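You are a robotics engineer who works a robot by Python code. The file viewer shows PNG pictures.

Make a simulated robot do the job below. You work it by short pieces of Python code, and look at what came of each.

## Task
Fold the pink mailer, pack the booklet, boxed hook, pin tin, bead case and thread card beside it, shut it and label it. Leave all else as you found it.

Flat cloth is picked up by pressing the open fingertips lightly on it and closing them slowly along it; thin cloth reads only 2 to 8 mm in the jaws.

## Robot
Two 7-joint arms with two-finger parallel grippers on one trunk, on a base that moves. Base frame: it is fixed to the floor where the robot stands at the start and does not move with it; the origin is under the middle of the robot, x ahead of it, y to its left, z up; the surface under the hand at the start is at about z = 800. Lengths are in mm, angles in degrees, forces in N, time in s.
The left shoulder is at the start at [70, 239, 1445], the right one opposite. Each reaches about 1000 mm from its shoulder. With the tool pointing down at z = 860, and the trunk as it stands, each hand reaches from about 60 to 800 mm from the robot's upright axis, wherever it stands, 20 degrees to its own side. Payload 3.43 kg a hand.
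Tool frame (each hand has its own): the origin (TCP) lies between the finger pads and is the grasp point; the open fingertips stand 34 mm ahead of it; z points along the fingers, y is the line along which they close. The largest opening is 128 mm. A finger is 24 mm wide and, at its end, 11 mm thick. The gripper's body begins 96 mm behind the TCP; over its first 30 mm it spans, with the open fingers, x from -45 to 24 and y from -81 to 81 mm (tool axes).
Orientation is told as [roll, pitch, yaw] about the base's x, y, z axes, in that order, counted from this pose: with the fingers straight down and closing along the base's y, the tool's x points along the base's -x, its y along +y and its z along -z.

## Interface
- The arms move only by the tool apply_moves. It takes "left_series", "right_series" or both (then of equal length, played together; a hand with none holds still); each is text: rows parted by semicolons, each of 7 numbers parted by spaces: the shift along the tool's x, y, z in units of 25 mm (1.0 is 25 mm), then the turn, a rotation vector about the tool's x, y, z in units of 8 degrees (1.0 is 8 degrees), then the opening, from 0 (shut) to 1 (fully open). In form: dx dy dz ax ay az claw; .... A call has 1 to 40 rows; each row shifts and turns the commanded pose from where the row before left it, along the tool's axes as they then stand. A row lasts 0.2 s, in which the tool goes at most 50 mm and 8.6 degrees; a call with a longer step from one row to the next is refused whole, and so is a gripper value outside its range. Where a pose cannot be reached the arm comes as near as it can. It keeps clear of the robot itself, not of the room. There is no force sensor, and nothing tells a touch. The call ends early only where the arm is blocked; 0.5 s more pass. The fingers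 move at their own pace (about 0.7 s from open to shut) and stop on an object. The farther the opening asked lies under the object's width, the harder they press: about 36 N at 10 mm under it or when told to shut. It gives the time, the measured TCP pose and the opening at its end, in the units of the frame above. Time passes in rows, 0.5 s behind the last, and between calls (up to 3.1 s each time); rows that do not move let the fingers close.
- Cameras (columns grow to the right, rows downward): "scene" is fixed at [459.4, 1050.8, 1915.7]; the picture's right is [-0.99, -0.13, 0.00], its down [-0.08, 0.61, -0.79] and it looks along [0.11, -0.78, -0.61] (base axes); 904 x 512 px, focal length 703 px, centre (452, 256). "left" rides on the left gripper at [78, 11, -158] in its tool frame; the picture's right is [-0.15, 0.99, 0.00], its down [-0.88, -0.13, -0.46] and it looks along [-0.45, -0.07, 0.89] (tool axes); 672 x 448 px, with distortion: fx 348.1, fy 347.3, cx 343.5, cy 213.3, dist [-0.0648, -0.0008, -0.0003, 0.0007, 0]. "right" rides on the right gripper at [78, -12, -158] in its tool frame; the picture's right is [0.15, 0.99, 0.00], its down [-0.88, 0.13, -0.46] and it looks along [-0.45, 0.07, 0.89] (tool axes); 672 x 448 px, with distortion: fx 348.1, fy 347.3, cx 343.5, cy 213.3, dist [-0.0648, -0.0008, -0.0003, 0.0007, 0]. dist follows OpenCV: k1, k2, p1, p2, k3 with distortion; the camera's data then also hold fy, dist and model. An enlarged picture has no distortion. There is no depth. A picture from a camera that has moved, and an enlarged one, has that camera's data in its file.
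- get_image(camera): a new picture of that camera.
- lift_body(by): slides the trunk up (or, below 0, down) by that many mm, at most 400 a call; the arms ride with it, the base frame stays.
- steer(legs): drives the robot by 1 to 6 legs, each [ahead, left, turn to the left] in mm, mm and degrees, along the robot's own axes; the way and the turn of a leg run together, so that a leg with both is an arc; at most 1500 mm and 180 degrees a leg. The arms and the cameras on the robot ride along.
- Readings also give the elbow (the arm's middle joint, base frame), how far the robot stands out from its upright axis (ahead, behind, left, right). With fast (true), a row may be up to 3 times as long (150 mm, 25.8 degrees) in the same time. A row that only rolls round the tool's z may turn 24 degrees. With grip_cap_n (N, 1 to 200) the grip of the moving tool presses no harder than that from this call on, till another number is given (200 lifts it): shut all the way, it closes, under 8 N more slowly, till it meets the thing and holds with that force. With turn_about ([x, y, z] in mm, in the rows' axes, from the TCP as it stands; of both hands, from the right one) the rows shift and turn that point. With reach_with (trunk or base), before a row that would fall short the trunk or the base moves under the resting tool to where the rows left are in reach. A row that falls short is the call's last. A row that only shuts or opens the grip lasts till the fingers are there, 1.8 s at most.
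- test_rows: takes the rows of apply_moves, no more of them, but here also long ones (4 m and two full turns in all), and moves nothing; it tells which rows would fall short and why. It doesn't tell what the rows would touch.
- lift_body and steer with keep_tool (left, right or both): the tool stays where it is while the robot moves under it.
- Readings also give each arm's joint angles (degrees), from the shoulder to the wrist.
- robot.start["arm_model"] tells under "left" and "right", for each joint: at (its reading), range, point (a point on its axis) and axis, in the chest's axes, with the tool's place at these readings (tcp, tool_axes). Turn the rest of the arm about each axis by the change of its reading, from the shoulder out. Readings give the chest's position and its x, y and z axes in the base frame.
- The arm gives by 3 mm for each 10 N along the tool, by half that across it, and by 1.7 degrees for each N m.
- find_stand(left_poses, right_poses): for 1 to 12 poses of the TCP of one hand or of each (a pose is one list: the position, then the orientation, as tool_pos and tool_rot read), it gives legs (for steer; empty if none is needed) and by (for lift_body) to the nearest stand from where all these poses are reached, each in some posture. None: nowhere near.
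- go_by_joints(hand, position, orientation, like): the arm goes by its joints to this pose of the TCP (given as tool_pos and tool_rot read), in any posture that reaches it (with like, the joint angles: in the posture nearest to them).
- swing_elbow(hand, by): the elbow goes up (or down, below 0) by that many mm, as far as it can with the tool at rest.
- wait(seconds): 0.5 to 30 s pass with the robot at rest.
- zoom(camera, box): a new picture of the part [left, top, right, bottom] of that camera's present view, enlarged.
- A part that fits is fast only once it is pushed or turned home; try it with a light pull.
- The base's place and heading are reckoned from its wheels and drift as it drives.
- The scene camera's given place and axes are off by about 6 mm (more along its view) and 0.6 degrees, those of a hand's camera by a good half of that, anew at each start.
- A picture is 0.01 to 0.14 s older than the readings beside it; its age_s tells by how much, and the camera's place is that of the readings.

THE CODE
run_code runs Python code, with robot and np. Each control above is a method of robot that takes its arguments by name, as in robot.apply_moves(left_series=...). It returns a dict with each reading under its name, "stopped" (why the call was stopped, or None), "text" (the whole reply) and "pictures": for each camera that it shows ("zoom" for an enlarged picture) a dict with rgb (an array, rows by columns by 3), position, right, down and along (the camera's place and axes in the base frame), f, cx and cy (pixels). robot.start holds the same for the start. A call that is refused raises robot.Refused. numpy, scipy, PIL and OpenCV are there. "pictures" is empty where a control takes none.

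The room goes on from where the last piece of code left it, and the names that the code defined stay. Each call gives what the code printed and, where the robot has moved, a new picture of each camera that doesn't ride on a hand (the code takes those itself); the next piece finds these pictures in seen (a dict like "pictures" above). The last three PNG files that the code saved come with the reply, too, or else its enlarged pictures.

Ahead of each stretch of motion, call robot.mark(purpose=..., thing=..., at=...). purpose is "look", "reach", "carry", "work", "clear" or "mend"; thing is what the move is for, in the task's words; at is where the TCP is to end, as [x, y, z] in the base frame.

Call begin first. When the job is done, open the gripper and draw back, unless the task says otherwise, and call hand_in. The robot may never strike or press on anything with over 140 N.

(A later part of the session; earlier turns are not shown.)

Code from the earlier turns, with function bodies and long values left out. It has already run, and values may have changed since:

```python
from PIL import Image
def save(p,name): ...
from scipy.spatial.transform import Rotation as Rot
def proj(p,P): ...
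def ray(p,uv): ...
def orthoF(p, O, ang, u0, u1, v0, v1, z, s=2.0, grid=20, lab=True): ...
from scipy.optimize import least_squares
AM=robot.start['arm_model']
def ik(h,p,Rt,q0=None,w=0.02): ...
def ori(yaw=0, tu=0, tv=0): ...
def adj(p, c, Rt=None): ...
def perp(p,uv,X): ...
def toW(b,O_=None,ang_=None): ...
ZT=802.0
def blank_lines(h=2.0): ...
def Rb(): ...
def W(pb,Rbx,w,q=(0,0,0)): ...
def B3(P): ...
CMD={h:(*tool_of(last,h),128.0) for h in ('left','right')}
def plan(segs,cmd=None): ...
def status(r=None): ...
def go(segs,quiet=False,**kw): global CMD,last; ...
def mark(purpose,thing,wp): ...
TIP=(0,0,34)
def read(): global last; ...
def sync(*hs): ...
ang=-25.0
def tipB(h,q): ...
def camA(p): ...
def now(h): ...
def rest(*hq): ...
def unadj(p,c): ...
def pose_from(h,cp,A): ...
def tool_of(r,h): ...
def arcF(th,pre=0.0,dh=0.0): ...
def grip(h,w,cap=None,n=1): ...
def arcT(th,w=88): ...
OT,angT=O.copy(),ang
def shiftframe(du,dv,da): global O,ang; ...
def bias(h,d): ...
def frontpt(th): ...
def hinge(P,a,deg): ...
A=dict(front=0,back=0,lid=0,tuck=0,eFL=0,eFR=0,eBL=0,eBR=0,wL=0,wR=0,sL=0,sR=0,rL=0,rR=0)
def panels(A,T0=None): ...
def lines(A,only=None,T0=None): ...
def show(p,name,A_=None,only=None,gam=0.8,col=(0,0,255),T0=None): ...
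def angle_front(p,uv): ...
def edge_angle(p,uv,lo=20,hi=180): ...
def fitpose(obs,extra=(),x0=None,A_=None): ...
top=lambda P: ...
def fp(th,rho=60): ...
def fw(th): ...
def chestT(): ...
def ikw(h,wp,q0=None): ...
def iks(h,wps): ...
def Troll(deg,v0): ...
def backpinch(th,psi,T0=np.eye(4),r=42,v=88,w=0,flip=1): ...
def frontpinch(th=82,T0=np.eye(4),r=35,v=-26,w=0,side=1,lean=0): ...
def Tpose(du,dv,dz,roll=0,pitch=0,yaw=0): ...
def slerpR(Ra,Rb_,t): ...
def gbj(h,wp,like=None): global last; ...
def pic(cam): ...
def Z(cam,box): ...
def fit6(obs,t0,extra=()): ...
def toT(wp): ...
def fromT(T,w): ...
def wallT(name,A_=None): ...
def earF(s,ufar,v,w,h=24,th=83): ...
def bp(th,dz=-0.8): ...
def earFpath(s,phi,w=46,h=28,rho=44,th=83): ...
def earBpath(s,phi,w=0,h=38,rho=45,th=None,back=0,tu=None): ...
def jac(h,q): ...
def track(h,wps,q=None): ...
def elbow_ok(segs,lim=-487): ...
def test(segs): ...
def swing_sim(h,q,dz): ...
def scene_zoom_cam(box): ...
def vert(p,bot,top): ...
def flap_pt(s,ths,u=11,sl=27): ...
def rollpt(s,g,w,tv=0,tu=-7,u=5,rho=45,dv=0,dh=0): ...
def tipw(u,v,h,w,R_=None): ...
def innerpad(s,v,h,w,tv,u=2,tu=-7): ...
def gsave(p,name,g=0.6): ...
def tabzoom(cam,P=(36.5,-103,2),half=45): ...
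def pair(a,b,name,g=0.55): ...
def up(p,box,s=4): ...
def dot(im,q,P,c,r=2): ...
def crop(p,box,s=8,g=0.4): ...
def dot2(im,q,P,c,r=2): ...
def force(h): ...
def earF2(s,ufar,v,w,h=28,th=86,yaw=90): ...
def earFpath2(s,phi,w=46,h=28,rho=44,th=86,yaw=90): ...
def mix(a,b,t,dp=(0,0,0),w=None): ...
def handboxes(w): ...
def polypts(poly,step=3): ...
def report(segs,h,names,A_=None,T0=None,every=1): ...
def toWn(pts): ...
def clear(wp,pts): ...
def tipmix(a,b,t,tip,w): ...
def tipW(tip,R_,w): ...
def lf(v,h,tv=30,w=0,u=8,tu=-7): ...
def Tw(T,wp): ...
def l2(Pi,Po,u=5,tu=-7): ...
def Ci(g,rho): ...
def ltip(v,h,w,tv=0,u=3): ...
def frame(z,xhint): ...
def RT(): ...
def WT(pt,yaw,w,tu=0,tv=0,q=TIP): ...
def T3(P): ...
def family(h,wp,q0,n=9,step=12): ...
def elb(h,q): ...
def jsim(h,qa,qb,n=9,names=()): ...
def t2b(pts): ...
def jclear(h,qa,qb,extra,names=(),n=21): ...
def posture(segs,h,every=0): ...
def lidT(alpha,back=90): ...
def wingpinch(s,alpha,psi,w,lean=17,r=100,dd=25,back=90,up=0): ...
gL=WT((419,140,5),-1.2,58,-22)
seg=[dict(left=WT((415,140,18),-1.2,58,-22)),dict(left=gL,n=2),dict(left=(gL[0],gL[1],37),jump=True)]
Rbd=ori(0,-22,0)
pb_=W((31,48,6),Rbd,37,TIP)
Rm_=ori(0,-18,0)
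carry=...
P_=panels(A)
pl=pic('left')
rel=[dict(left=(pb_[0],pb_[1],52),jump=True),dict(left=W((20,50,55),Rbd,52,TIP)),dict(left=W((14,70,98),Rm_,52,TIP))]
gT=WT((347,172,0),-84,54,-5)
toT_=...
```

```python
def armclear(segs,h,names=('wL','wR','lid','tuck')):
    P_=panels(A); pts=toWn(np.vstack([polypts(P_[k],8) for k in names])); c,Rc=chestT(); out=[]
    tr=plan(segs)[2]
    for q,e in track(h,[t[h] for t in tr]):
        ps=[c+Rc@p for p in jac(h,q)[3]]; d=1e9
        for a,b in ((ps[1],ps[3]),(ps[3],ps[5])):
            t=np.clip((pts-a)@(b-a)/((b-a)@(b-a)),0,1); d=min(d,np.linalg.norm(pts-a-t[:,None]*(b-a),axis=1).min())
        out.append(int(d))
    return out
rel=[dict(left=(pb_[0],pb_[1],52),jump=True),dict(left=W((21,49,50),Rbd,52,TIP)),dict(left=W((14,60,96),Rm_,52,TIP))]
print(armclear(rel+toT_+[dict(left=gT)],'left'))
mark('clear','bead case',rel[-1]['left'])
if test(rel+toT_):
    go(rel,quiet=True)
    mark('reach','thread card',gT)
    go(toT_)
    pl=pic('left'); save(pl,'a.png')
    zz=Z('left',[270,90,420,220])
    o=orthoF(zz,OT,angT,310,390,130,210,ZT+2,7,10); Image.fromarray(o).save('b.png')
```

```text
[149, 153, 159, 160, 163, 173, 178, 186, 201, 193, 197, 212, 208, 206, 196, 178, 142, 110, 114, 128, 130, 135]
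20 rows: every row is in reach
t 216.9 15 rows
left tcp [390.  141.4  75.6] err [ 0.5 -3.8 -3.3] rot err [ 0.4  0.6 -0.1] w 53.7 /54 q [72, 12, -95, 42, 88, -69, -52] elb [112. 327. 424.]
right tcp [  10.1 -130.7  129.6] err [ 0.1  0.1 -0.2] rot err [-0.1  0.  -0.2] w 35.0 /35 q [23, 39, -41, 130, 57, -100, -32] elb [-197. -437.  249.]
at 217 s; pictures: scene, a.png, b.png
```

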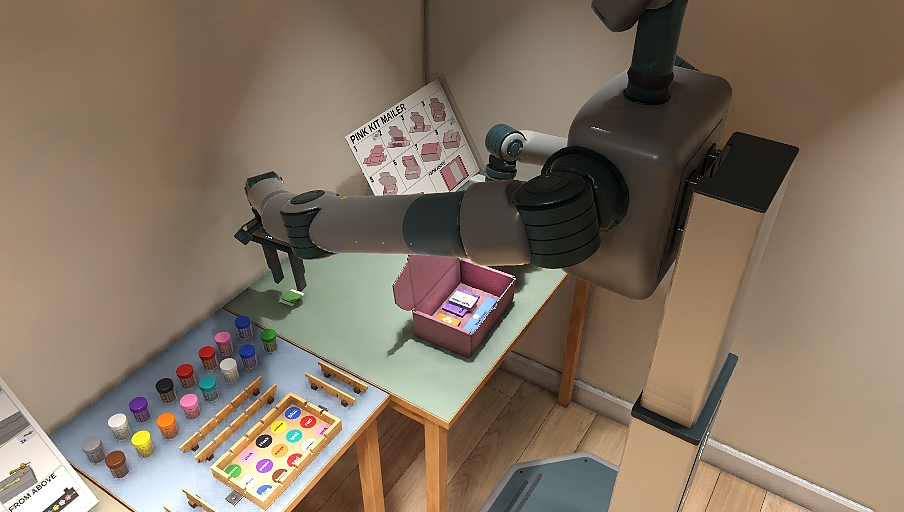

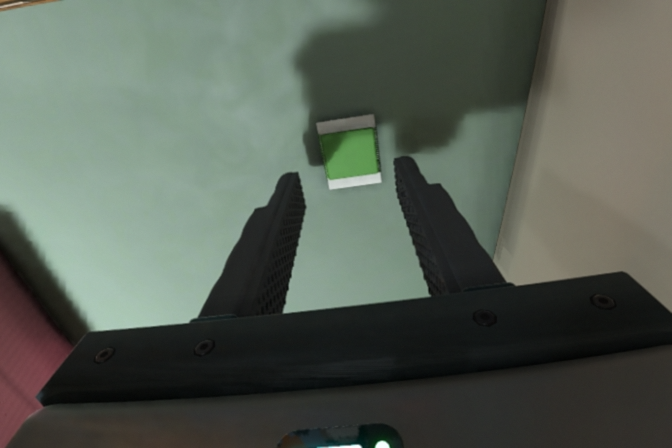

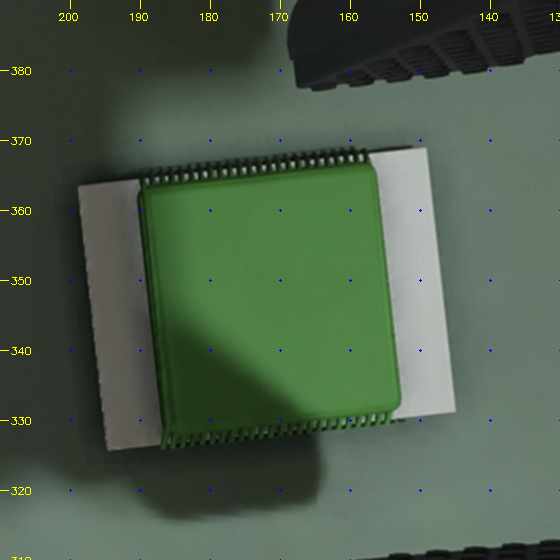

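```python
gT=WT((347.5,175.5,1.5),-83.7,52,-5)
seg=[dict(left=WT((347.5,175.5,11),-83.7,52,-5)),dict(left=gT,n=2),dict(left=(gT[0],gT[1],31),jump=True)]
if test(seg): go(seg)
zz=Z('left',[270,110,420,240]); gsave(zz,'a.png',0.6)
Rth=ori(0,-5,0)
pc_=W((22,47,13),Rth,31,TIP)
carry=[dict(left=WT((345,178,30),-83.7,31,-5)),dict(left=WT((270,225,75),-66,31,-5)),dict(left=W((135,262,95),ori(-42,-6,3),31,TIP)),dict(left=W((30,210,100),ori(-22,-14,0),31,TIP)),dict(left=W((16,70,97),ori(0,-16,0),31,TIP)),dict(left=W((20,50,65),ori(0,-11,0),31,TIP)),dict(left=W((22,47,24),Rth,31,TIP)),dict(left=pc_,n=2)]
posture(carry,'left'); print(test(carry)); print(armclear(carry,'left'))
for k in ('wL','sL','lid','tuck'): print(k,min(clear(t['left'],polypts(P_[k]))[0] for t in plan(carry)[2]))
```

```text
4 rows: every row is in reach
t 218.3 4 rows
left tcp [390.4 146.2  33.6] err [ 0.2 -1.4 -1.8] rot err [ 0.5  0.7 -0.3] w 36.8 /31 q [68, 8, -94, 32, 88, -66, -58] elb [102. 298. 400.]
right tcp [  10.  -130.8  129.6] err [-0.   0.  -0.2] rot err [-0.1  0.  -0.2] w 35.0 /35 q [23, 39, -41, 130, 57, -100, -32] elb [-197. -437.  249.]
left joint margins [96. 34. 46.  5. 76. 10. 61.] elbow v 335.0 592.0 u min -58.0 h min 298.0 end [ 51.  18. -94. 114.  45. -92. 101.]
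20 rows: every row is in reach
True
[239, 260, 266, 264, 241, 223, 212, 208, 212, 197, 193, 201, 185, 175, 169, 160, 127, 92, 91, 90]
wL 26.6
sL 22.1
lid 26.6
tuck 36.2
at 218 s; pictures: scene, a.png
```

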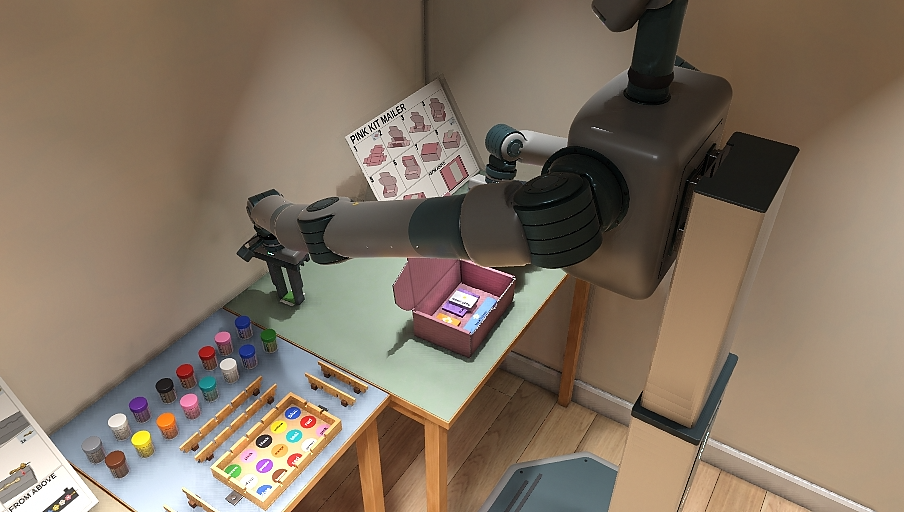

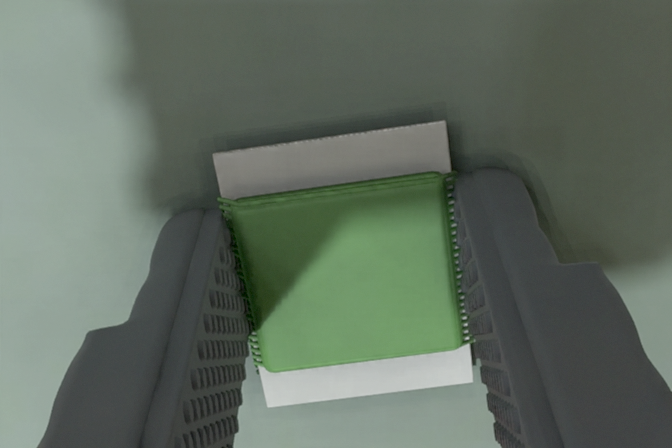

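```python
pc_=W((24,47,12.5),Rth,31,TIP); carry[-1]=dict(left=pc_,n=2); carry[-2]=dict(left=W((23,47,24),Rth,31,TIP))
mark('carry','thread card',pc_)
go(carry)
pl=pic('left'); show(pl,'a.png',gam=0.7)
```

```text
t 223.5 20 rows
left tcp [19.9 47.6 47.1] err [-1.2  0.6  0.7] rot err [ 0.1  0.8 -0.1] w 36.8 /31 q [55, 18, -97, 114, 48, -89, 103] elb [ 53. 383. 315.]
right tcp [  10.  -130.8  129.6] err [-0.   0.  -0.2] rot err [-0.1  0.  -0.2] w 35.0 /35 q [23, 39, -41, 130, 57, -101, -32] elb [-196. -437.  248.]
at 223 s; pictures: scene, a.png
```

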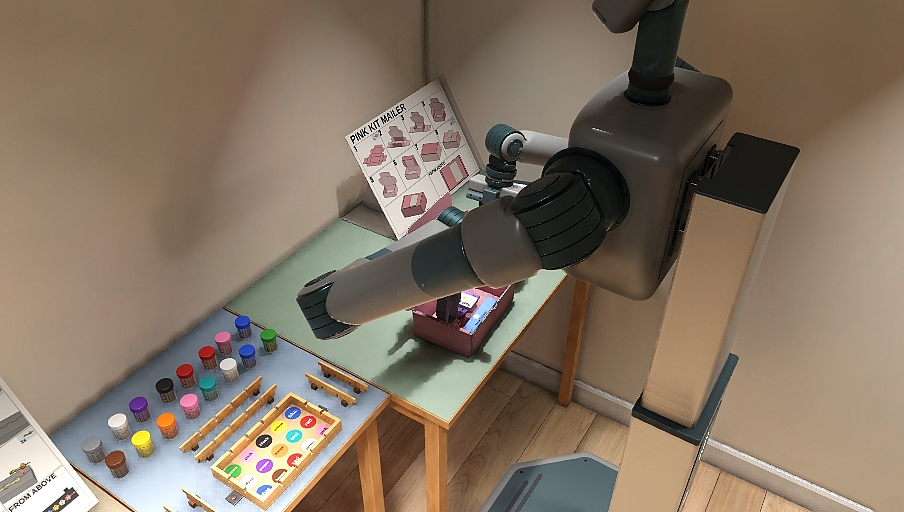

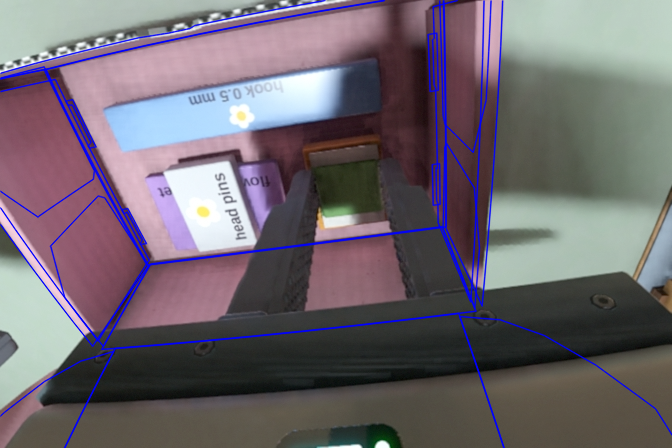

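```python
robot.mark(purpose='clear',thing='thread card',at=[round(float(v),1) for v in pc_[0]+np.array([0,0,90.])])
grip('left',46)
last=robot.lift_body(by=90); print(last['stopped'],last['trunk travel left (down, up)'] if 'trunk travel left (down, up)' in last else '')
for h in ('left','right'): CMD[h]=(CMD[h][0]+np.array([0,0,90.]),CMD[h][1],CMD[h][2])
status()
pl=pic('left'); show(pl,'a.png',gam=0.7); pr=pic('right'); show(pr,'b.png',gam=0.7)
ps=pic('scene'); c=proj(ps,toW((40,0,100))); zs=Z('scene',[c[0]-110,c[1]-95,c[0]+110,c[1]+85]); show(zs,'c.png')
```

```text
None [-930.0, 10.0]
left tcp [ 20.1  46.6 136.5] err [-0.9 -0.4  0.1] rot err [ 0.2  0.9 -0.1] w 45.8 /46 q [56, 18, -98, 114, 48, -89, 104] elb [ 57. 380. 407.]
right tcp [  11.  -130.4  218. ] err [ 1.   0.4 -1.8] rot err [ 0.  -0.  -0.3] w 35.0 /35 q [23, 39, -41, 130, 57, -101, -32] elb [-195. -438.  336.]
at 226 s; pictures: scene, a.png, b.png, c.png
```

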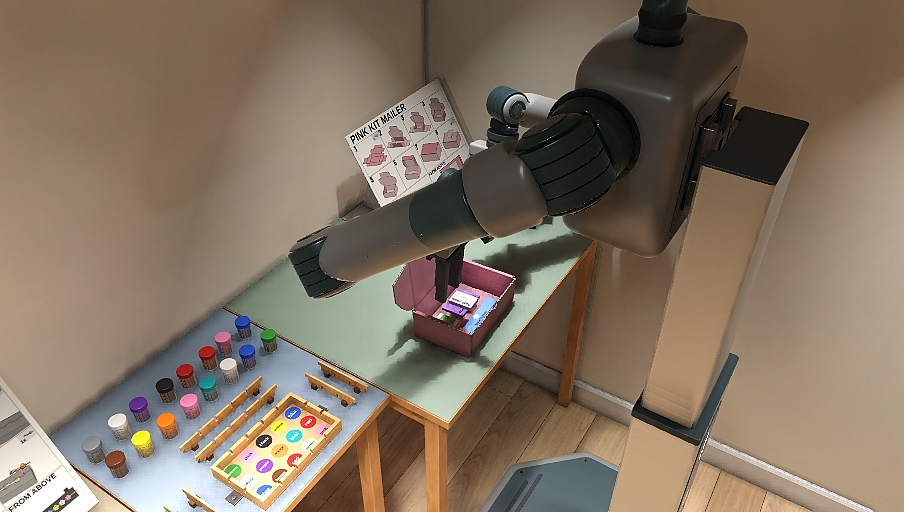

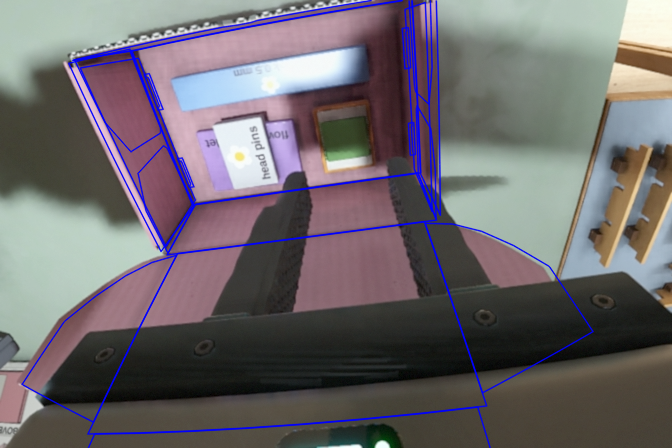

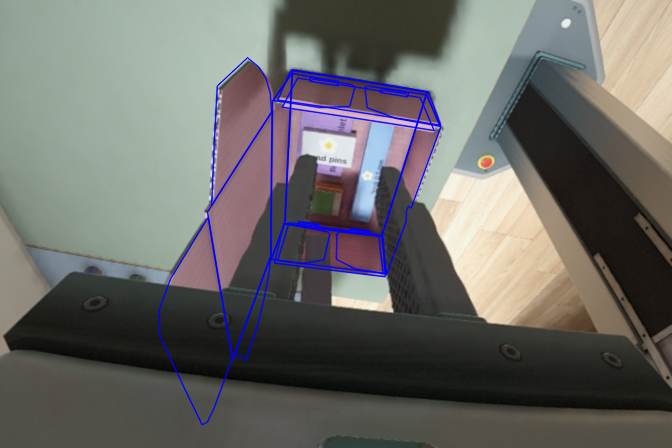

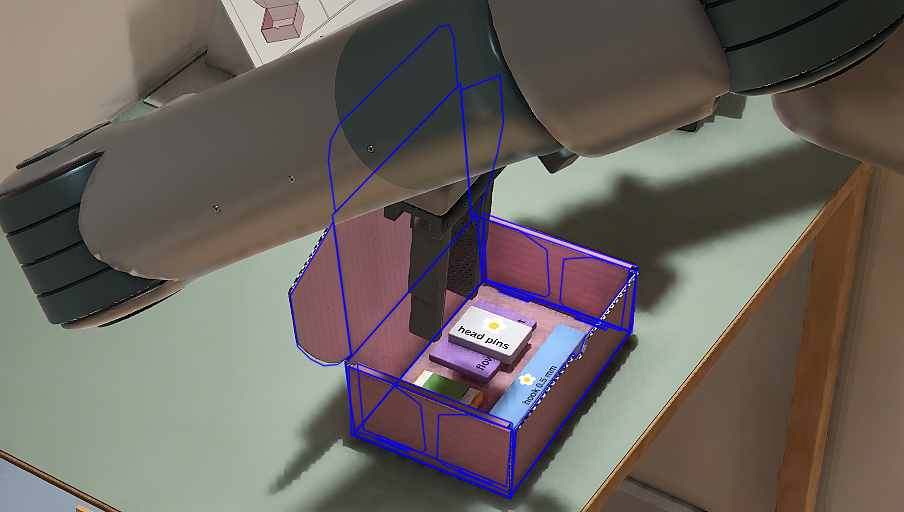

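```python
zr=Z('right',[170,40,470,290]); zl=Z('left',[20,0,260,330]); zl2=Z('left',[380,150,600,310])
gsave(zr,'a.png',0.6); pair(zl,zl2,'b.png',0.6)
zw=Z('right',[190,45,310,225]); gsave(zw,'c.png',0.6)
```

```text
at 226 s; pictures: a.png, b.png, c.png
```

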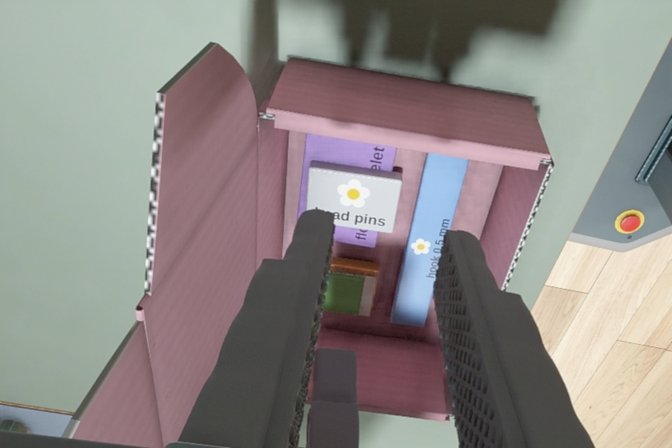

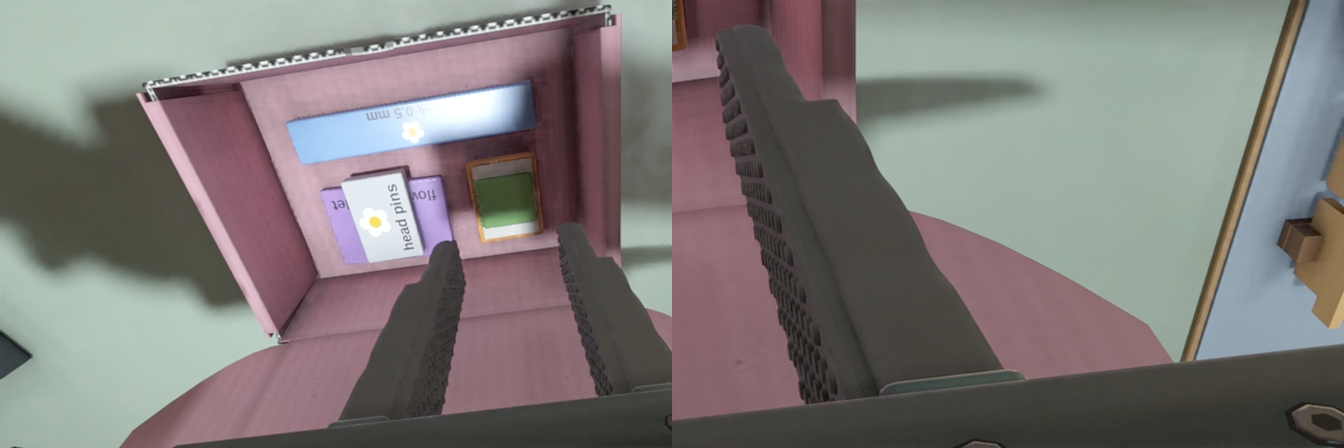

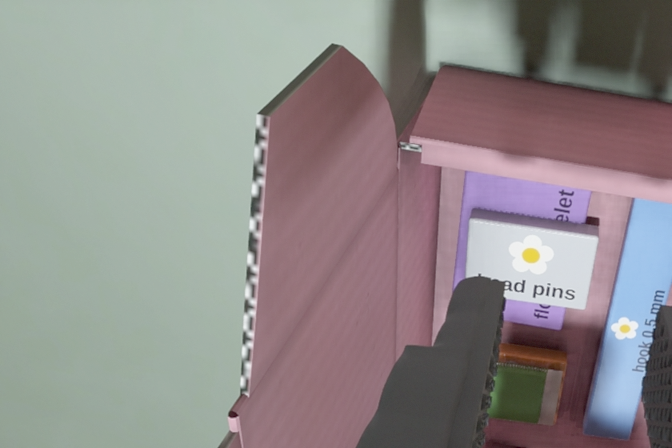

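```python
def fitz(obs,extra=(),A_=None):
    A0=dict(A if A_ is None else A_)
    def f(x):
        Ai=dict(A0); Ai.update({k:x[4+i] for i,k in enumerate(extra)}); P=panels(Ai)
        Oi=toW([x[0],x[1],0])[:2]; r=[]
        for p,uv,fn in obs:
            g=np.array(fn(P) if callable(fn) else fn,float)+np.array([0,0,x[3]]); o,d=ray(p,uv)
            if g.ndim==1: r+=list(np.cross(toW(g,Oi,ang+x[2])-o,d))
            else:
                a=toW(g[0],Oi,ang+x[2]); b=toW(g[1],Oi,ang+x[2]); n=np.cross(d,b-a); r.append((a-o)@n/np.linalg.norm(n))
        return np.r_[r,0.01*x[:4]]
    s=least_squares(f,np.r_[0,0,0,0,[A0[k] for k in extra]])
    print('du,dv,da,dz',s.x[:4].round(2),{k:round(float(s.x[4+i]),1) for i,k in enumerate(extra)},'res',s.fun[:-4].round(1)); return s.x
obs=[(zw,(262,115),lambda P:P['wR'][5]),(zw,(336,45),lambda P:P['wR'][4]),(zw,(244,397),lambda P:P['wR'][6]),(zw,(402,147),lambda P:P['back'][1]),(zw,(441,66),(71,-109.7,1.2)),
     (zr,(532,98),(-71,-109.7,1.2)),(zr,(549,162),lambda P:P['front'][1]),
     (zl,(148,85),lambda P:P['front'][1]),(zl,(607,10),lambda P:P['front'][6]),(zl,(278,338),lambda P:P['back'][1]),(zl,(318,279),(68.2,-100,2.5)),
     (zl2,(1148-672,323),lambda P:P['wL'][4])]
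x=fitz(obs,('front','back','lid','wR'))
# wing outline in its own plane
Ai=dict(A,front=x[4],back=x[5],lid=x[6],wR=x[7]); 
def onlid(p,uv,Ai,x,s=-1):
    P=panels(Ai)['wR' if s<0 else 'wL']+np.array([0,0,x[3]]); Oi=toW([x[0],x[1],0])[:2]; Wp=np.array([toW(g,Oi,ang+x[2]) for g in P])
    er=Wp[6]-Wp[0]; er/=np.linalg.norm(er); n=np.cross(er,Wp[4]-Wp[0]); n/=np.linalg.norm(n); ed=np.cross(n,er); o,d=ray(p,uv); X=o+d*((Wp[0]-o)@n)/(d@n)
    return np.round([(X-Wp[0])@er+2,(X-Wp[0])@ed],1)
print([onlid(zl2,(a-672,b),Ai,x,1) for a,b in ((912,212),(960,227),(1010,248),(1075,281),(1148,323),(1172,360))])
print([onlid(zl,uv,Ai,x,-1) for uv in ((278,344),(250,354),(220,369),(190,388),(160,410),(135,428),(120,447))])
```

```text
du,dv,da,dz [-1.32 -0.57 -0.32  1.34] {'front': 88.4, 'back': 86.6, 'lid': -3.3, 'wR': 0.2} res [ 2.1 -0.7  0.8  2.  -1.7  0.3 -0.3  0.3 -0.   0.3 -0.6 -0.1  0.7 -0.7
 -0.   0.6  0.2 -0.  -0.1 -1.1 -0.6  2.   0.1 -0.7 -2.7  1.   0.   1.3
  0.8 -0.4 -3.1  0.6 -1.2 -1.8  1.1 -1.7]
[array([12.8, 23. ]), array([20.7, 32.8]), array([30.3, 41.7]), array([43.6, 51.7]), array([58.4, 61.2]), array([69. , 61.1])]
[array([3.5, 7.1]), array([ 9.6, 22.5]), array([19.7, 36.6]), array([32.4, 48. ]), array([46.5, 57.3]), array([57. , 64.5]), array([68.2, 64.9])]
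at 226 s; pictures: none, as the robot has not moved
```

```python
shiftframe(-1.0,-0.5,-0.3); A.update(front=88.4,back=86.4,lid=-3.0,wL=0,wR=0,tuck=0); HOFF=0
AL0=96.6; BK0=86.4
def both(al,psi,w,back=BK0,up=0,**kw): return dict(left=wingpinch(1,al,psi,w,back=back,up=up),right=wingpinch(-1,al,psi,w,back=back,up=up),**kw)
pre=both(AL0,0,24,up=34)
segP=[dict(left=W((14,105,165),ori(-38,-8,5),35,TIP),right=mix(CMD['right'],pre['right'],0.15,(0,0,10))),dict(left=W((40,135,212),ori(-76,0,13),26,TIP),right=mix(CMD['right'],pre['right'],0.5,(0,0,14))),pre]
segG=[both(AL0,0,24),both(AL0,0,0,jump=True)]
segF=[both(AL0,p,0) for p in (16,32,48,63,78,92)]
segC=[both(a,92,0,back=b) for a,b in ((88,88.5),(80,89.5),(72,89.5),(64,89.5),(56,89.5),(47.5,89.5),(39,89.5))]
posture(segP,'right'); posture(segP,'left'); print(test(segP+segG))
P_=panels(A)
for h,w_ in (('left','wL'),('right','wR')):
    print(h,{k:min(clear(t[h],polypts(P_[k])) for t in plan(segP)[2]) for k in (w_,'lid','tuck')})
posture(segP+segG+segF+segC,'right',3); posture(segP+segG+segF+segC,'left',3)
print(len(plan(segP+segG+segF+segC)[2])); print(test(segP+segG+segF+segC))
```

```text
right joint margins [ 89.  58. 107.  15.  97.  11. 133.] elbow v -443.0 -419.0 u min -194.0 h min 338.0 end [  33.   35.  -39.  112.   67. -104.  -39.]
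left joint margins [88. 43. 36. 12. 83. 27. 74.] elbow v 401.0 531.0 u min 1.0 h min 419.0 end [  82.   39. -111.  117.   81.  -54.   -7.]
right elbow nearest the wall: -443 at row 1; end [  30.   34.  -41.  110.   64. -101.  -41.] [-146. -411.  342.]
14 rows: every row is in reach
True
left {'wL': (17.3, 'f+'), 'lid': (26.4, 'f-'), 'tuck': (30.0, 'f-')}
right {'wR': (14.5, 'f-'), 'lid': (20.9, 'f-'), 'tuck': (24.8, 'f-')}
right joint margins [44. 46. 92.  4. 96.  5. 89.] elbow v -443.0 -338.0 u min -479.0 h min 247.0 end [-22.  31. -52. 121. -68. -55.  83.]
   [  14. -122.  190.] [  23.   39.  -40.  129.   58. -101.  -33.] [-194. -443.  338.]
   [  21. -123.  197.] [  25.   39.  -40.  128.   60. -102.  -33.] [-186. -442.  341.]
   [  34. -124.  203.] [  27.   38.  -39.  126.   62. -103.  -33.] [-174. -438.  344.]
   [  50. -127.  209.] [  29.   37.  -39.  122.   65. -103.  -35.] [-161. -433.  349.]
   [  85. -122.  172.] [  30.   34.  -41.  110.   64. -101.  -41.] [-146. -411.  342.]
   [  79. -121.  172.] [  27.   34.  -38.  116.   59. -101.  -24.] [-165. -412.  330.]
   [  70. -116.  174.] [  22.   31.  -36.  123.   49. -104.    0.] [-187. -397.  308.]
   [  63. -108.  174.] [  19.   26.  -36.  127.   37. -110.   22.] [-199. -364.  284.]
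   [ 61. -99. 175.] [  27.   29.  -50.  128.   35. -110.   54.] [-160. -376.  310.]
   [ 43. -96. 172.] [  20.   28.  -51.  134.   20. -110.   60.] [-201. -371.  287.]
   [  4. -96. 151.] [ -7.  29. -50. 139. -22. -85.  53.] [-381. -375.  260.]
   [-16. -96. 129.] [-19.  32. -53. 129. -50. -63.  70.] [-454. -390.  280.]
left joint margins [88.  6.  0. 11. 83.  0.  0.] elbow v 146.0 531.0 u min -28.0 h min 397.0 end [  56.  -17. -147.  117.   19. -115.  171.]
   [ 23.  59. 115.] [  58.   20. -100.  118.   48.  -88.   98.] [  1. 401. 419.]
   [ 16.  94. 152.] [  64.   26. -104.  128.   48.  -85.   81.] [ 11. 443. 464.]
   [ 25. 117. 184.] [  72.   32. -107.  132.   52.  -75.   57.] [ 12. 489. 517.]
   [ 40. 135. 212.] [  80.   38. -110.  130.   64.  -63.   25.] [  4. 527. 571.]
   [ 85. 122. 172.] [  79.   36. -112.  114.   78.  -52.   -6.] [  9. 516. 564.]
   [ 79. 121. 172.] [  77.   37. -111.  119.   67.  -54.   19.] [  5. 520. 555.]
   [ 70. 116. 174.] [  73.   35. -108.  124.   56.  -64.   52.] [  4. 509. 530.]
   [ 63. 108. 174.] [  69.   31. -104.  126.   51.  -77.   79.] [ 10. 481. 502.]
   [ 61.  99. 175.] [  66.   26. -100.  125.   50.  -88.  102.] [ 17. 445. 478.]
   [ 43.  96. 172.] [  63.   22. -104.  130.   39.  -97.  116.] [ 15. 418. 452.]
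   [  4.  96. 151.] [  69.   -1. -140.  132.   22. -112.  156.] [ 45. 258. 473.]
   [-16.  96. 129.] [  62.  -15. -147.  123.   22. -115.  171.] [  2. 161. 430.]
36
right elbow nearest the wall: -443 at row 1; end [-22.  31. -52. 121. -68. -55.  83.] [-479. -384.  285.]
36 rows: left hand would fall short: row 32, 33, 34, 35, 36 (row 32: joint 3, 6 at its end (1 is at the shoulder); short by 7.0 mm and 3.0 degrees; another posture of the arm reaches the last pose; with reach_with the robot looks for a place from which the rows are in reach)
False
at 226 s; pictures: scene
```

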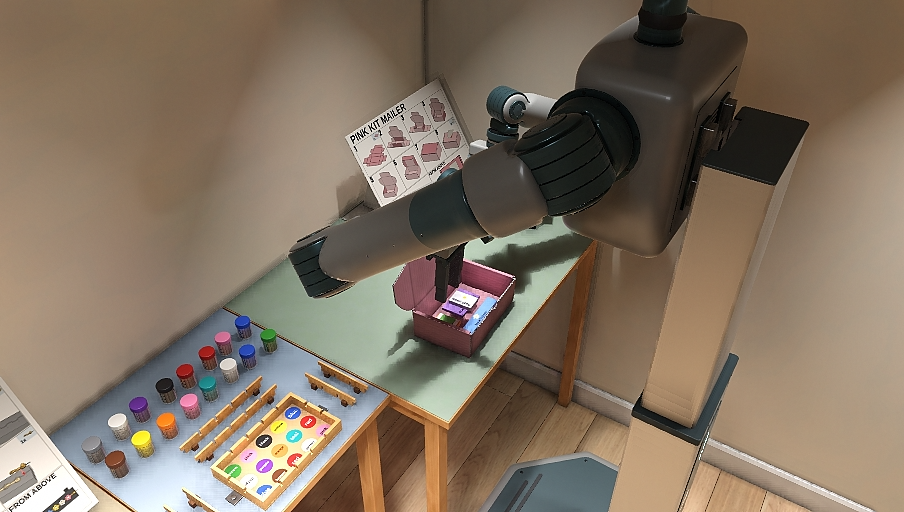

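```python
for q in family('left',pre['left'],[30,45,-45,118,65,-95,-35],4,14):
    tr=plan(segG+segF+segC,dict(CMD,**pre))[2]; o=track('left',[t['left'] for t in tr],q); Q=np.array([a for a,b in o]); rg=np.array(AM['left']['range'])
    print(q.round(),elb('left',q).round(),'margins',np.minimum(Q-rg[:,0],rg[:,1]-Q).min(0).round(),'end',Q[-1].round(),o[-1][1].round())
qL=ikw('left',pre['left'],[30,45,-45,118,65,-95,-35])[0]
print(jclear('left',last['left_joint angles'],qL,{},('wL','lid','tuck','sL')))
jsim('left',last['left_joint angles'],qL,9)
```

```text
[ 55.  40. -75. 117.  73. -79. -13.] [-54. 536. 450.] margins [102.   6.   0.  11.  94.   0.   0.] end [  56.  -17. -147.  117.   19. -115.  171.] [-28. 146. 397.]
[ 48.  38. -65. 117.  70. -86. -15.] [-71. 526. 416.] margins [99.  6.  0. 11. 97.  0.  0.] end [  56.  -17. -147.  117.   19. -115.  171.] [-28. 146. 397.]
[ 41.  35. -56. 117.  67. -93. -18.] [-88. 510. 381.] margins [ 94.   6.   0.  11. 100.   0.   0.] end [  56.  -17. -147.  117.   19. -115.  171.] [-28. 146. 397.]
[  35.   31.  -48.  117.   64. -100.  -21.] [-106.  487.  349.] margins [ 90.   6.   0.  11. 104.   0.   0.] end [  56.  -17. -147.  117.   19. -115.  171.] [-28. 146. 397.]
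[  30.   26.  -39.  117.   60. -107.  -25.] [-124.  459.  319.] margins [ 86.   6.   0.  11. 108.   0.   0.] end [  56.  -17. -147.  117.   19. -115.  171.] [-28. 146. 397.]
[  26.   21.  -32.  117.   55. -114.  -30.] [-141.  424.  293.] margins [ 83.  39.  33.  11. 115.   0.  67.] end [  24.   18. -114.  114.  -49. -115.  105.] [-185.  392.  261.]
[  25.   20.  -31.  117.   54. -115.  -31.] [-144.  418.  289.] margins [ 82.  38.  33.  11. 114.   0.  67.] end [  24.   18. -114.  114.  -50. -114.  105.] [-187.  393.  260.]
{'wL': (-5.5, 'f+', np.float64(0.65)), 'lid': (-5.5, 'f+', np.float64(0.65)), 'tuck': (-5.3, 'F+', np.float64(0.6)), 'sL': (39.7, 'f+', np.float64(0.0))}
0.0 tip [-14.  56. 105.] elb [ -3. 390. 407.] {}
0.12 tip [ -9.  54. 119.] elb [-14. 401. 397.] {}
0.25 tip [ -2.  56. 132.] elb [-26. 413. 387.] {}
0.38 tip [  5.  62. 145.] elb [-38. 425. 379.] {}
0.5 tip [ 14.  72. 158.] elb [-51. 437. 371.] {}
0.62 tip [ 23.  84. 170.] elb [-64. 449. 364.] {}
0.75 tip [ 32. 101. 182.] elb [-78. 462. 358.] {}
0.88 tip [ 40. 120. 193.] elb [-92. 474. 353.] {}
1.0 tip [ 48. 142. 204.] elb [-106.  487.  349.] {}
at 226 s; pictures: none, as the robot has not moved
```

```python
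def track_free(h,wp,q):
    c,Rc=chestT(); p=Rc.T@(wp[0]-c); Rt=Rc.T@wp[1]; q=np.array(q,float)
    for it in range(12):
        P,Rm,J,ps=jac(h,q); e=np.r_[p-P,200*Rot.from_matrix(Rt@Rm.T).as_rotvec()]
        q=q+np.degrees(J.T@np.linalg.solve(J@J.T+1*np.eye(6),e))
    return q
def fam_free(h,wp,q0,n=9,step=14):
    q=track_free(h,wp,q0); out=[q]
    for sgn in (-1,1):
        qq=q.copy(); prev=None
        for i in range(n):
            for k in range(4):
                nv=np.linalg.svd(jac(h,qq)[2])[2][-1]
                if prev is None: nv=nv*sgn*np.sign(nv[2])
                elif nv@prev<0: nv=-nv
                prev=nv; qq=track_free(h,wp,qq+nv*step/4)
            out.append(qq.copy())
    out.sort(key=lambda q:q[2]); return out
q=np.array([41,35,-56,117,67,-93,-18.])
for nm,sg in (('psi48',segF[2]),('psi92',segF[-1]),('a88',segC[0]),('a80',segC[1]),('a72',segC[2]),('a64',segC[3]),('a56',segC[4]),('a47',segC[5]),('a39',segC[6])):
    q=track_free('left',sg['left'],q); F=fam_free('left',sg['left'],q,6,16); rg=np.array(AM['left']['range'])
    print(nm,' | '.join('%d:%d%s'%(f[2],f[5],'' if ((f>rg[:,0])&(f<rg[:,1])).all() else '!') for f in F))
    q=min(F,key=lambda f:abs(f[2]+50)); print('     ',q.round(),elb('left',q).round())
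```

```text
psi48 -119:-59 | -109:-66 | -99:-73 | -88:-79 | -78:-86 | -68:-92 | -58:-99 | -49:-105 | -40:-111 | -33:-116! | -26:-120! | -20:-122! | -15:-124!
      [  26.   25.  -49.  125.   40. -106.   28.] [-147.  448.  299.]
psi92 -101:-88 | -92:-96 | -82:-102 | -73:-108 | -64:-114 | -56:-118! | -49:-122! | -43:-124! | -37:-125! | -31:-125! | -26:-124! | -21:-121! | -16:-117!
      [  23.   13.  -50.  124.   20. -122.   65.] [-159.  357.  265.]
a88 -107:-94 | -98:-100 | -89:-105 | -80:-110 | -72:-114 | -64:-117! | -56:-119! | -50:-120! | -43:-120! | -37:-118! | -32:-116! | -26:-112 | -21:-107
      [  15.   11.  -50.  130.    3. -120.   58.] [-218.  343.  239.]
a80 -105:-106 | -97:-109 | -88:-112 | -80:-114 | -72:-115! | -64:-115! | -57:-115! | -50:-113 | -43:-110 | -37:-106 | -31:-101 | -25:-96 | -20:-89!
      [   5.    9.  -50.  133.  -14. -113.   50.] [-286.  331.  222.]
a72 -105:-114 | -96:-114 | -88:-114 | -80:-113 | -72:-112 | -64:-109 | -56:-105 | -49:-101 | -42:-95 | -35:-89 | -29:-83 | -24:-76 | -19:-70!
      [  -6.    7.  -49.  133.  -28. -101.   45.] [-366.  319.  217.]
a64 -104:-116! | -96:-114 | -87:-111 | -79:-107 | -70:-103 | -62:-97 | -54:-91 | -46:-84 | -39:-77 | -33:-70 | -27:-63 | -22:-56! | -17:-50!
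      [-17.   5. -47. 132. -40. -85.  42.] [-448.  305.  228.]
a56 -101:-113 | -92:-108 | -83:-102 | -74:-96 | -66:-89 | -57:-82 | -49:-74 | -42:-65 | -35:-57 | -29:-49 | -24:-42 | -19:-37! | -15:-33!
      [-21.   8. -50. 128. -50. -74.  51.] [-478.  329.  238.]
a47 -105:-111 | -96:-105 | -86:-97 | -77:-90 | -68:-82 | -59:-73 | -50:-64 | -43:-55 | -35:-45 | -29:-36 | -23:-28 | -19:-22 | -16:-18!
      [-24.  10. -51. 122. -63. -64.  63.] [-501.  344.  248.]
a39 -107:-109 | -98:-102 | -88:-94 | -79:-86 | -69:-77 | -60:-68 | -51:-58 | -43:-48 | -35:-38 | -27:-27 | -20:-16 | -14:-8 | -12:-4!
      [-26.  11. -51. 114. -78. -58.  78.] [-513.  351.  254.]
at 226 s; pictures: none, as the robot has not moved
```

```python
def shifted(wp,du,dv=0): return (wp[0]+RT()@np.array([du,dv,0.]),wp[1],wp[2])
def corridor(h,wps,q0):
    q=np.array(q0,float); out=[]; rg=np.array(AM[h]['range'])
    for wp in wps:
        F=fam_free(h,wp,track_free(h,wp,q),6,16); m=[np.minimum(f-rg[:,0],rg[:,1]-f).min() for f in F]
        mid=[(round(mm),int(f[2])) for f,mm in zip(F,m) if -100<f[2]<-35]; out.append(max(mid)); q=min(F,key=lambda f:abs(f[2]+60))
    return out
for back_,lean in ((0,17),(0,5),(0,26),(70,17),(120,17),(120,24)):
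    for h,s,q0 in (('left',1,[41,35,-56,117,67,-93,-18.]),):
        wps=[shifted(wingpinch(s,a,p,0,lean=lean),back_) for a,p in ((96,0),(96,48),(96,92),(88,92),(80,92),(72,92),(64,92),(56,92),(39,92))]
        print(back_,lean,h,corridor(h,wps,q0))
```

```text
0 17 left [(28, -68), (17, -67), (18, -91), (14, -97), (9, -36), (11, -35), (12, -39), (16, -35), (30, -51)]
0 5 left [(30, -94), (26, -88), (26, -99), (19, -94), (14, -99), (8, -98), (10, -36), (12, -40), (22, -38)]
0 26 left [(28, -53), (13, -38), (11, -92), (7, -38), (11, -37), (12, -41), (15, -37), (21, -39), (37, -56)]
70 17 left [(41, -89), (28, -76), (25, -92), (22, -96), (13, -93), (16, -41), (17, -39), (20, -35), (32, -54)]
120 17 left [(48, -89), (37, -87), (30, -93), (28, -97), (20, -92), (18, -38), (22, -42), (24, -38), (34, -50)]
120 24 left [(50, -86), (32, -67), (29, -95), (25, -99), (17, -95), (22, -40), (23, -36), (26, -39), (40, -68)]
at 226 s; pictures: none, as the robot has not moved
```

```python
tr=plan(segG+segF+segC,dict(CMD,**pre))[2]
for back_ in (70,110,150):
    for h,q0 in (('left',[41,35,-56,117,67,-93,-18.]),('right',[33,35,-42,112,67,-100,-39.])):
        rg=np.array(AM[h]['range'])
        for q in fam_free(h,shifted(pre[h],back_),track_free(h,shifted(pre[h],back_),q0),1,20):
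            o=track(h,[shifted(t[h],back_) for t in tr],q); Q=np.array([a for a,b in o]); E=np.array([b for a,b in o])
            print(back_,h,q.round(),'margins',np.minimum(Q-rg[:,0],rg[:,1]-Q).min(0).round(),'end',Q[-1].round(),'elb v',E[:,1].min().round(),E[:,1].max().round())
```

```text
70 left [ 54.  35. -69. 104.  75. -83. -23.] margins [92. 43. 41. 17. 92.  7. 69.] end [  26.   20. -106.  112.  -45. -106.  103.] elb v 407.0 503.0
70 left [ 46.  31. -56. 104.  69. -92. -26.] margins [69. 37. 71. 17. 98.  3. 86.] end [  3.  21. -76. 112. -60. -83.  86.] elb v 365.0 480.0
70 left [  38.   26.  -43.  104.   62. -102.  -31.] margins [58. 32. 84. 17. 99.  4. 92.] end [ -8.  17. -63. 112. -65. -72.  80.] elb v 331.0 445.0
70 right [ 48.  37. -55.  99.  75. -92. -43.] margins [67. 49. 75. 11. 91.  7. 82.] end [  1.  37. -72. 119. -56. -70.  90.] elb v -431.0 -359.0
70 right [  40.   32.  -42.   99.   68. -101.  -46.] margins [ 36.  31. 101.  11.  98.   5. 118.] end [-30.  10. -24. 119. -49. -29.  52.] elb v -396.0 -238.0
70 right [  35.   25.  -30.   99.   60. -111.  -50.] margins [ 53.  41.  95.  11. 106.   4.  93.] end [-13.  30. -51. 119. -58. -55.  79.] elb v -386.0 -304.0
110 left [ 57.  33. -69.  96.  77. -83. -28.] margins [95. 43. 45. 21. 90. 11. 69.] end [  29.   21. -102.  110.  -42. -101.  103.] elb v 406.0 489.0
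110 left [ 49.  29. -56.  96.  70. -92. -31.] margins [73. 36. 72. 21. 96.  4. 86.] end [  7.  20. -75. 110. -56. -82.  86.] elb v 360.0 466.0
110 left [  42.   24.  -43.   96.   62. -101.  -35.] margins [ 66.  32.  81.  21. 104.   4.  91.] end [ -0.  18. -66. 110. -59. -75.  81.] elb v 332.0 431.0
110 right [ 51.  34. -56.  90.  76. -92. -47.] margins [71. 49. 78. 16. 90. 11. 83.] end [  5.  36. -69. 116. -52. -67.  89.] elb v -418.0 -353.0
110 right [  44.   29.  -43.   90.   68. -101.  -50.] margins [ 37.   0. 103.  16.  98.   3. 121.] end [-29. -23.   6. 116.  29. -24. -49.] elb v -380.0 -21.0
110 right [  39.   23.  -31.   90.   59. -110.  -55.] margins [ 38.  17. 106.  16. 107.   5. 116.] end [-28.  -2. -13. 116. -24. -23.  20.] elb v -337.0 -141.0
150 left [ 59.  30. -69.  87.  78. -82. -34.] margins [97. 42. 47. 25. 88. 16. 69.] end [  31.   21. -100.  107.  -39.  -97.  103.] elb v 401.0 473.0
150 left [ 52.  26. -56.  87.  71. -91. -36.] margins [85. 37. 63. 25. 96.  7. 79.] end [ 19.  21. -84. 107. -47. -88.  93.] elb v 365.0 450.0
150 left [  45.   21.  -43.   87.   62. -100.  -40.] margins [ 46.  10. 103.  25. 102.   3. 116.] end [-20.  -5. -29. 107. -62. -38.  56.] elb v 178.0 415.0
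150 right [ 55.  31. -57.  81.  76. -92. -52.] margins [74. 47. 80. 21. 90. 14. 85.] end [  8.  34. -67. 113. -48. -64.  87.] elb v -412.0 -345.0
150 right [  48.   26.  -44.   81.   67. -100.  -55.] margins [60. 40. 99. 21. 99.  6. 99.] end [ -6.  27. -47. 113. -48. -51.  73.] elb v -370.0 -294.0
150 right [  43.   20.  -32.   81.   57. -108.  -60.] margins [ 46.  25. 112.  21. 109.   5. 111.] end [-20.   6. -20. 113. -34. -30.  37.] elb v -321.0 -195.0
at 226 s; pictures: none, as the robot has not moved
```

```python
robot.mark(purpose='reach',thing='mailer: lid wings',at=[round(float(v),1) for v in pre['left'][0]])
last=robot.steer(legs=[[-100,0,0]]); print(last['stopped'],last['robot x, y, heading'] if 'robot x, y, heading' in last else last['text'][-400:])
for h in ('left','right'): CMD[h]=(*now(h),CMD[h][2])
status()
pl=pic('left'); show(pl,'a.png',gam=0.7); pr=pic('right'); show(pr,'b.png',gam=0.7)
ps=pic('scene'); c=proj(ps,toW((40,0,100))); zs=Z('scene',[c[0]-110,c[1]-95,c[0]+110,c[1]+85]); show(zs,'c.png')
```

```text
None [165.0, 113.0, -25.4]
left tcp [-76.8  55.4 135.6] err [-1.3  0.8 -0.7] rot err [ 0. -0. -0.] w 45.8 /46 q [56, 18, -98, 114, 48, -89, 104] elb [-47. 385. 407.]
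right tcp [ -84. -123.  220.] err [-0.5 -2.7 -1. ] rot err [-0.  -0.  -0.1] w 35.0 /35 q [23, 39, -41, 130, 57, -101, -32] elb [-286. -430.  336.]
at 228 s; pictures: scene, a.png, b.png, c.png
```

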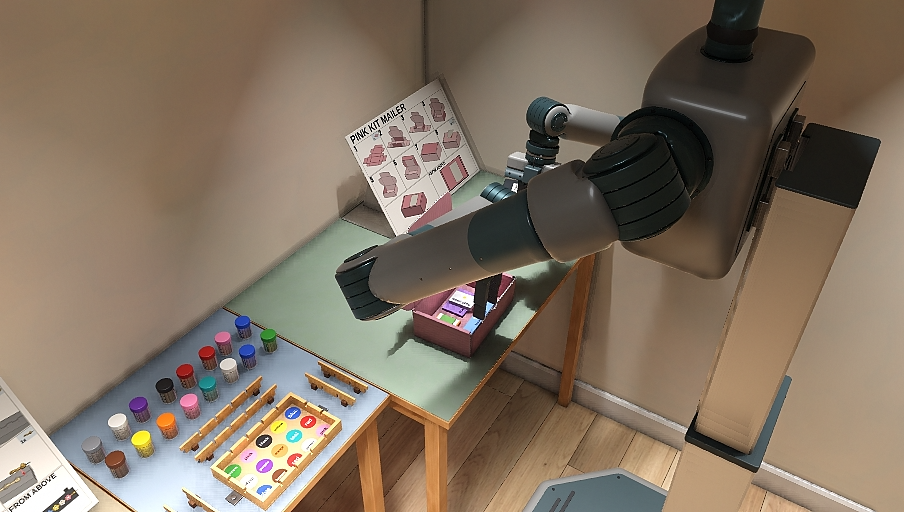

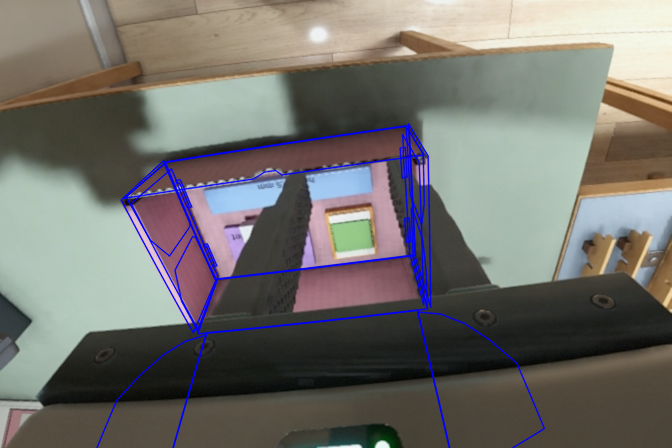

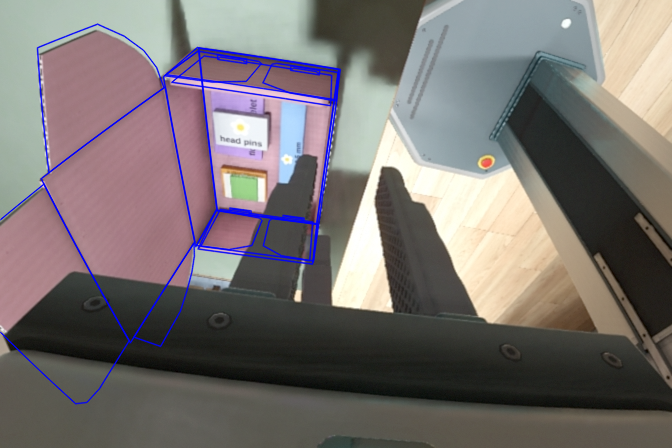

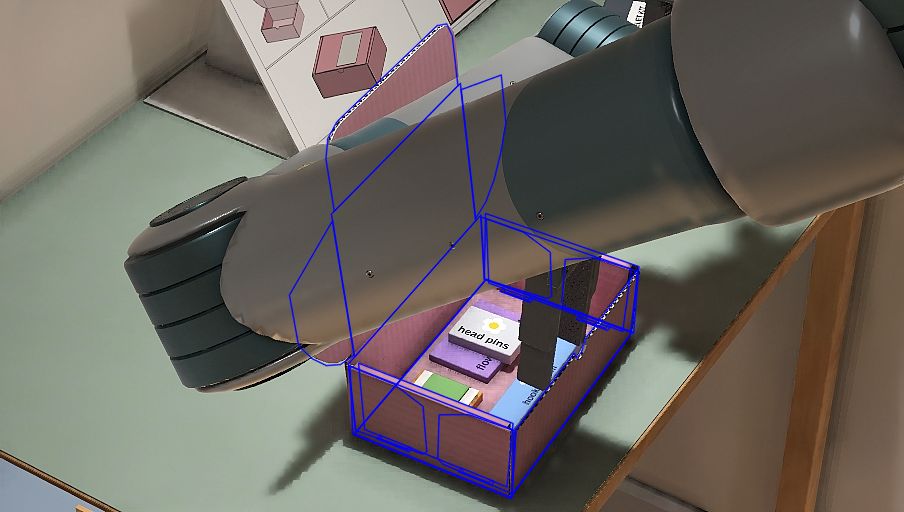

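```python
P_=panels(A)
for tip in ((55,138,215),(70,136,215)):
    tgt=(toW(tip)-pre['left'][1]@np.array(TIP,float),pre['left'][1],45.)
    qL=ikw('left',tgt,[52,35,-64,104,75,-85,-24])[0]; print(qL.round(),elb('left',qL).round())
    print(jclear('left',last['left_joint angles'],qL,{},('wL','lid','tuck','sL','front')))
qL=ikw('left',pre['left'],[52,35,-64,104,75,-85,-24])[0]; print(qL.round()); print(jclear('left',last['left_joint angles'],qL,{},('wL','lid','tuck','sL','front')))
segR=[dict(right=mix(CMD['right'],pre['right'],0.7,(0,0,16))),dict(right=pre['right'])]
posture(segR,'right',1); print({k:min(clear(t['right'],polypts(P_[k])) for t in plan(segR)[2]) for k in ('wR','lid','tuck')})
```

```text
[ 52.  35. -65. 106.  74. -86. -22.] [-142.  510.  432.]
{'wL': (12.1, 'f+', np.float64(0.9)), 'lid': (26.4, 'f+', np.float64(0.9)), 'tuck': (31.2, 'f+', np.float64(0.95)), 'sL': (36.6, 'f+', np.float64(0.0)), 'front': (32.6, 'f-', np.float64(0.0))}
[ 53.  34. -65. 103.  75. -86. -24.] [-136.  504.  435.]
{'wL': (4.0, 'f+', np.float64(0.85)), 'lid': (20.0, 'f+', np.float64(0.85)), 'tuck': (26.7, 'f+', np.float64(0.9)), 'sL': (36.6, 'f+', np.float64(0.0)), 'front': (32.6, 'f-', np.float64(0.0))}
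[ 54.  32. -65.  99.  74. -85. -27.]
{'wL': (-4.4, 'f+', np.float64(0.8)), 'lid': (11.1, 'f+', np.float64(0.8)), 'tuck': (17.3, 'palm', np.float64(0.6)), 'sL': (36.6, 'f+', np.float64(0.0)), 'front': (32.6, 'f-', np.float64(0.0))}
right joint margins [ 94.  52. 107.  21.  97.  11. 123.] elbow v -430.0 -381.0 u min -261.0 h min 344.0 end [  42.   29.  -40.   93.   67. -103.  -49.]
   [ -43. -116.  197.] [  28.   37.  -40.  123.   61. -102.  -35.] [-261. -430.  344.]
   [  -3. -121.  206.] [  32.   35.  -39.  115.   64. -103.  -38.] [-233. -418.  353.]
   [  37. -126.  215.] [  37.   33.  -39.  107.   66. -104.  -42.] [-204. -404.  365.]
   [  63. -129.  210.] [  39.   31.  -40.  100.   67. -103.  -46.] [-189. -393.  370.]
   [  89. -132.  204.] [  42.   29.  -40.   93.   67. -103.  -49.] [-174. -381.  377.]
{'wR': (16.5, 'f-'), 'lid': (20.9, 'f-'), 'tuck': (24.5, 'f-')}
at 228 s; pictures: none, as the robot has not moved
```

```python
tgt=(toW((40,140,218))-pre['left'][1]@np.array(TIP,float),pre['left'][1],45.)
qL=ikw('left',tgt,[53,36,-68,108,74,-84,-21])[0]; res=jclear('left',last['left_joint angles'],qL,{},('wL','lid','tuck','sL','front')); print(qL.round(),res)
mark('reach','mailer: lid wings',pre['left'])
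if min(v[0] for v in res.values())>15:
    gbj('left',tgt,qL)
    seg=[dict(right=mix(CMD['right'],pre['right'],0.7,(0,0,16)),left=mix(CMD['left'],pre['left'],0.7,(0,0,6))),pre]
    if test(seg): go(seg)
    zl=Z('left',[230,60,470,300]); zr=Z('right',[230,60,470,300])
    a=show(zl,'a.png',gam=0.6,only=('wL','lid')); b=show(zr,'a.png',gam=0.6,only=('wR','lid')); Image.fromarray(np.hstack([a,b])).save('a.png')
    pair(zl,zr,'b.png',0.6)
```

```text
[ 54.  37. -67. 109.  75. -85. -20.] {'wL': (25.7, 'f+', np.float64(0.95)), 'lid': (35.6, 'f+', np.float64(0.95)), 'tuck': (38.9, 'f+', np.float64(0.95)), 'sL': (36.6, 'f+', np.float64(0.0)), 'front': (32.6, 'f-', np.float64(0.0))}
None 231.4
left tcp [ 45.  149.5 249.6] err [ 1.2 -0.4 -0.7] rot err [ 0.2  0.3 -0.1] w 45.8 /46 q [54, 37, -68, 110, 75, -84, -19] elb [-77. 525. 446.]
right tcp [ -84.3 -122.6  219.4] err [-0.8 -2.3 -1.6] rot err [-0.1 -0.1 -0.1] w 35.0 /35 q [23, 39, -41, 130, 57, -101, -32] elb [-288. -428.  335.]
right elbow nearest the wall: -429 at row 1; end [  42.   29.  -40.   93.   67. -103.  -50.] [-175. -380.  378.]
5 rows: every row is in reach
t 233.1 5 rows
left tcp [ 91.8 141.  235.4] err [-1.2 -0.8 -0.9] rot err [ 0.1  0.1 -0.2] w 23.9 /24 q [56, 34, -68, 100, 76, -83, -26] elb [-62. 500. 448.]
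right tcp [  90.5 -143.1  236.4] err [-2.4 -1.2  0.1] rot err [-0.3 -0.3  0.2] w 24.3 /24 q [45, 32, -47, 95, 70, -98, -47] elb [-164. -396.  396.]
at 233 s; pictures: scene, a.png, b.png
```

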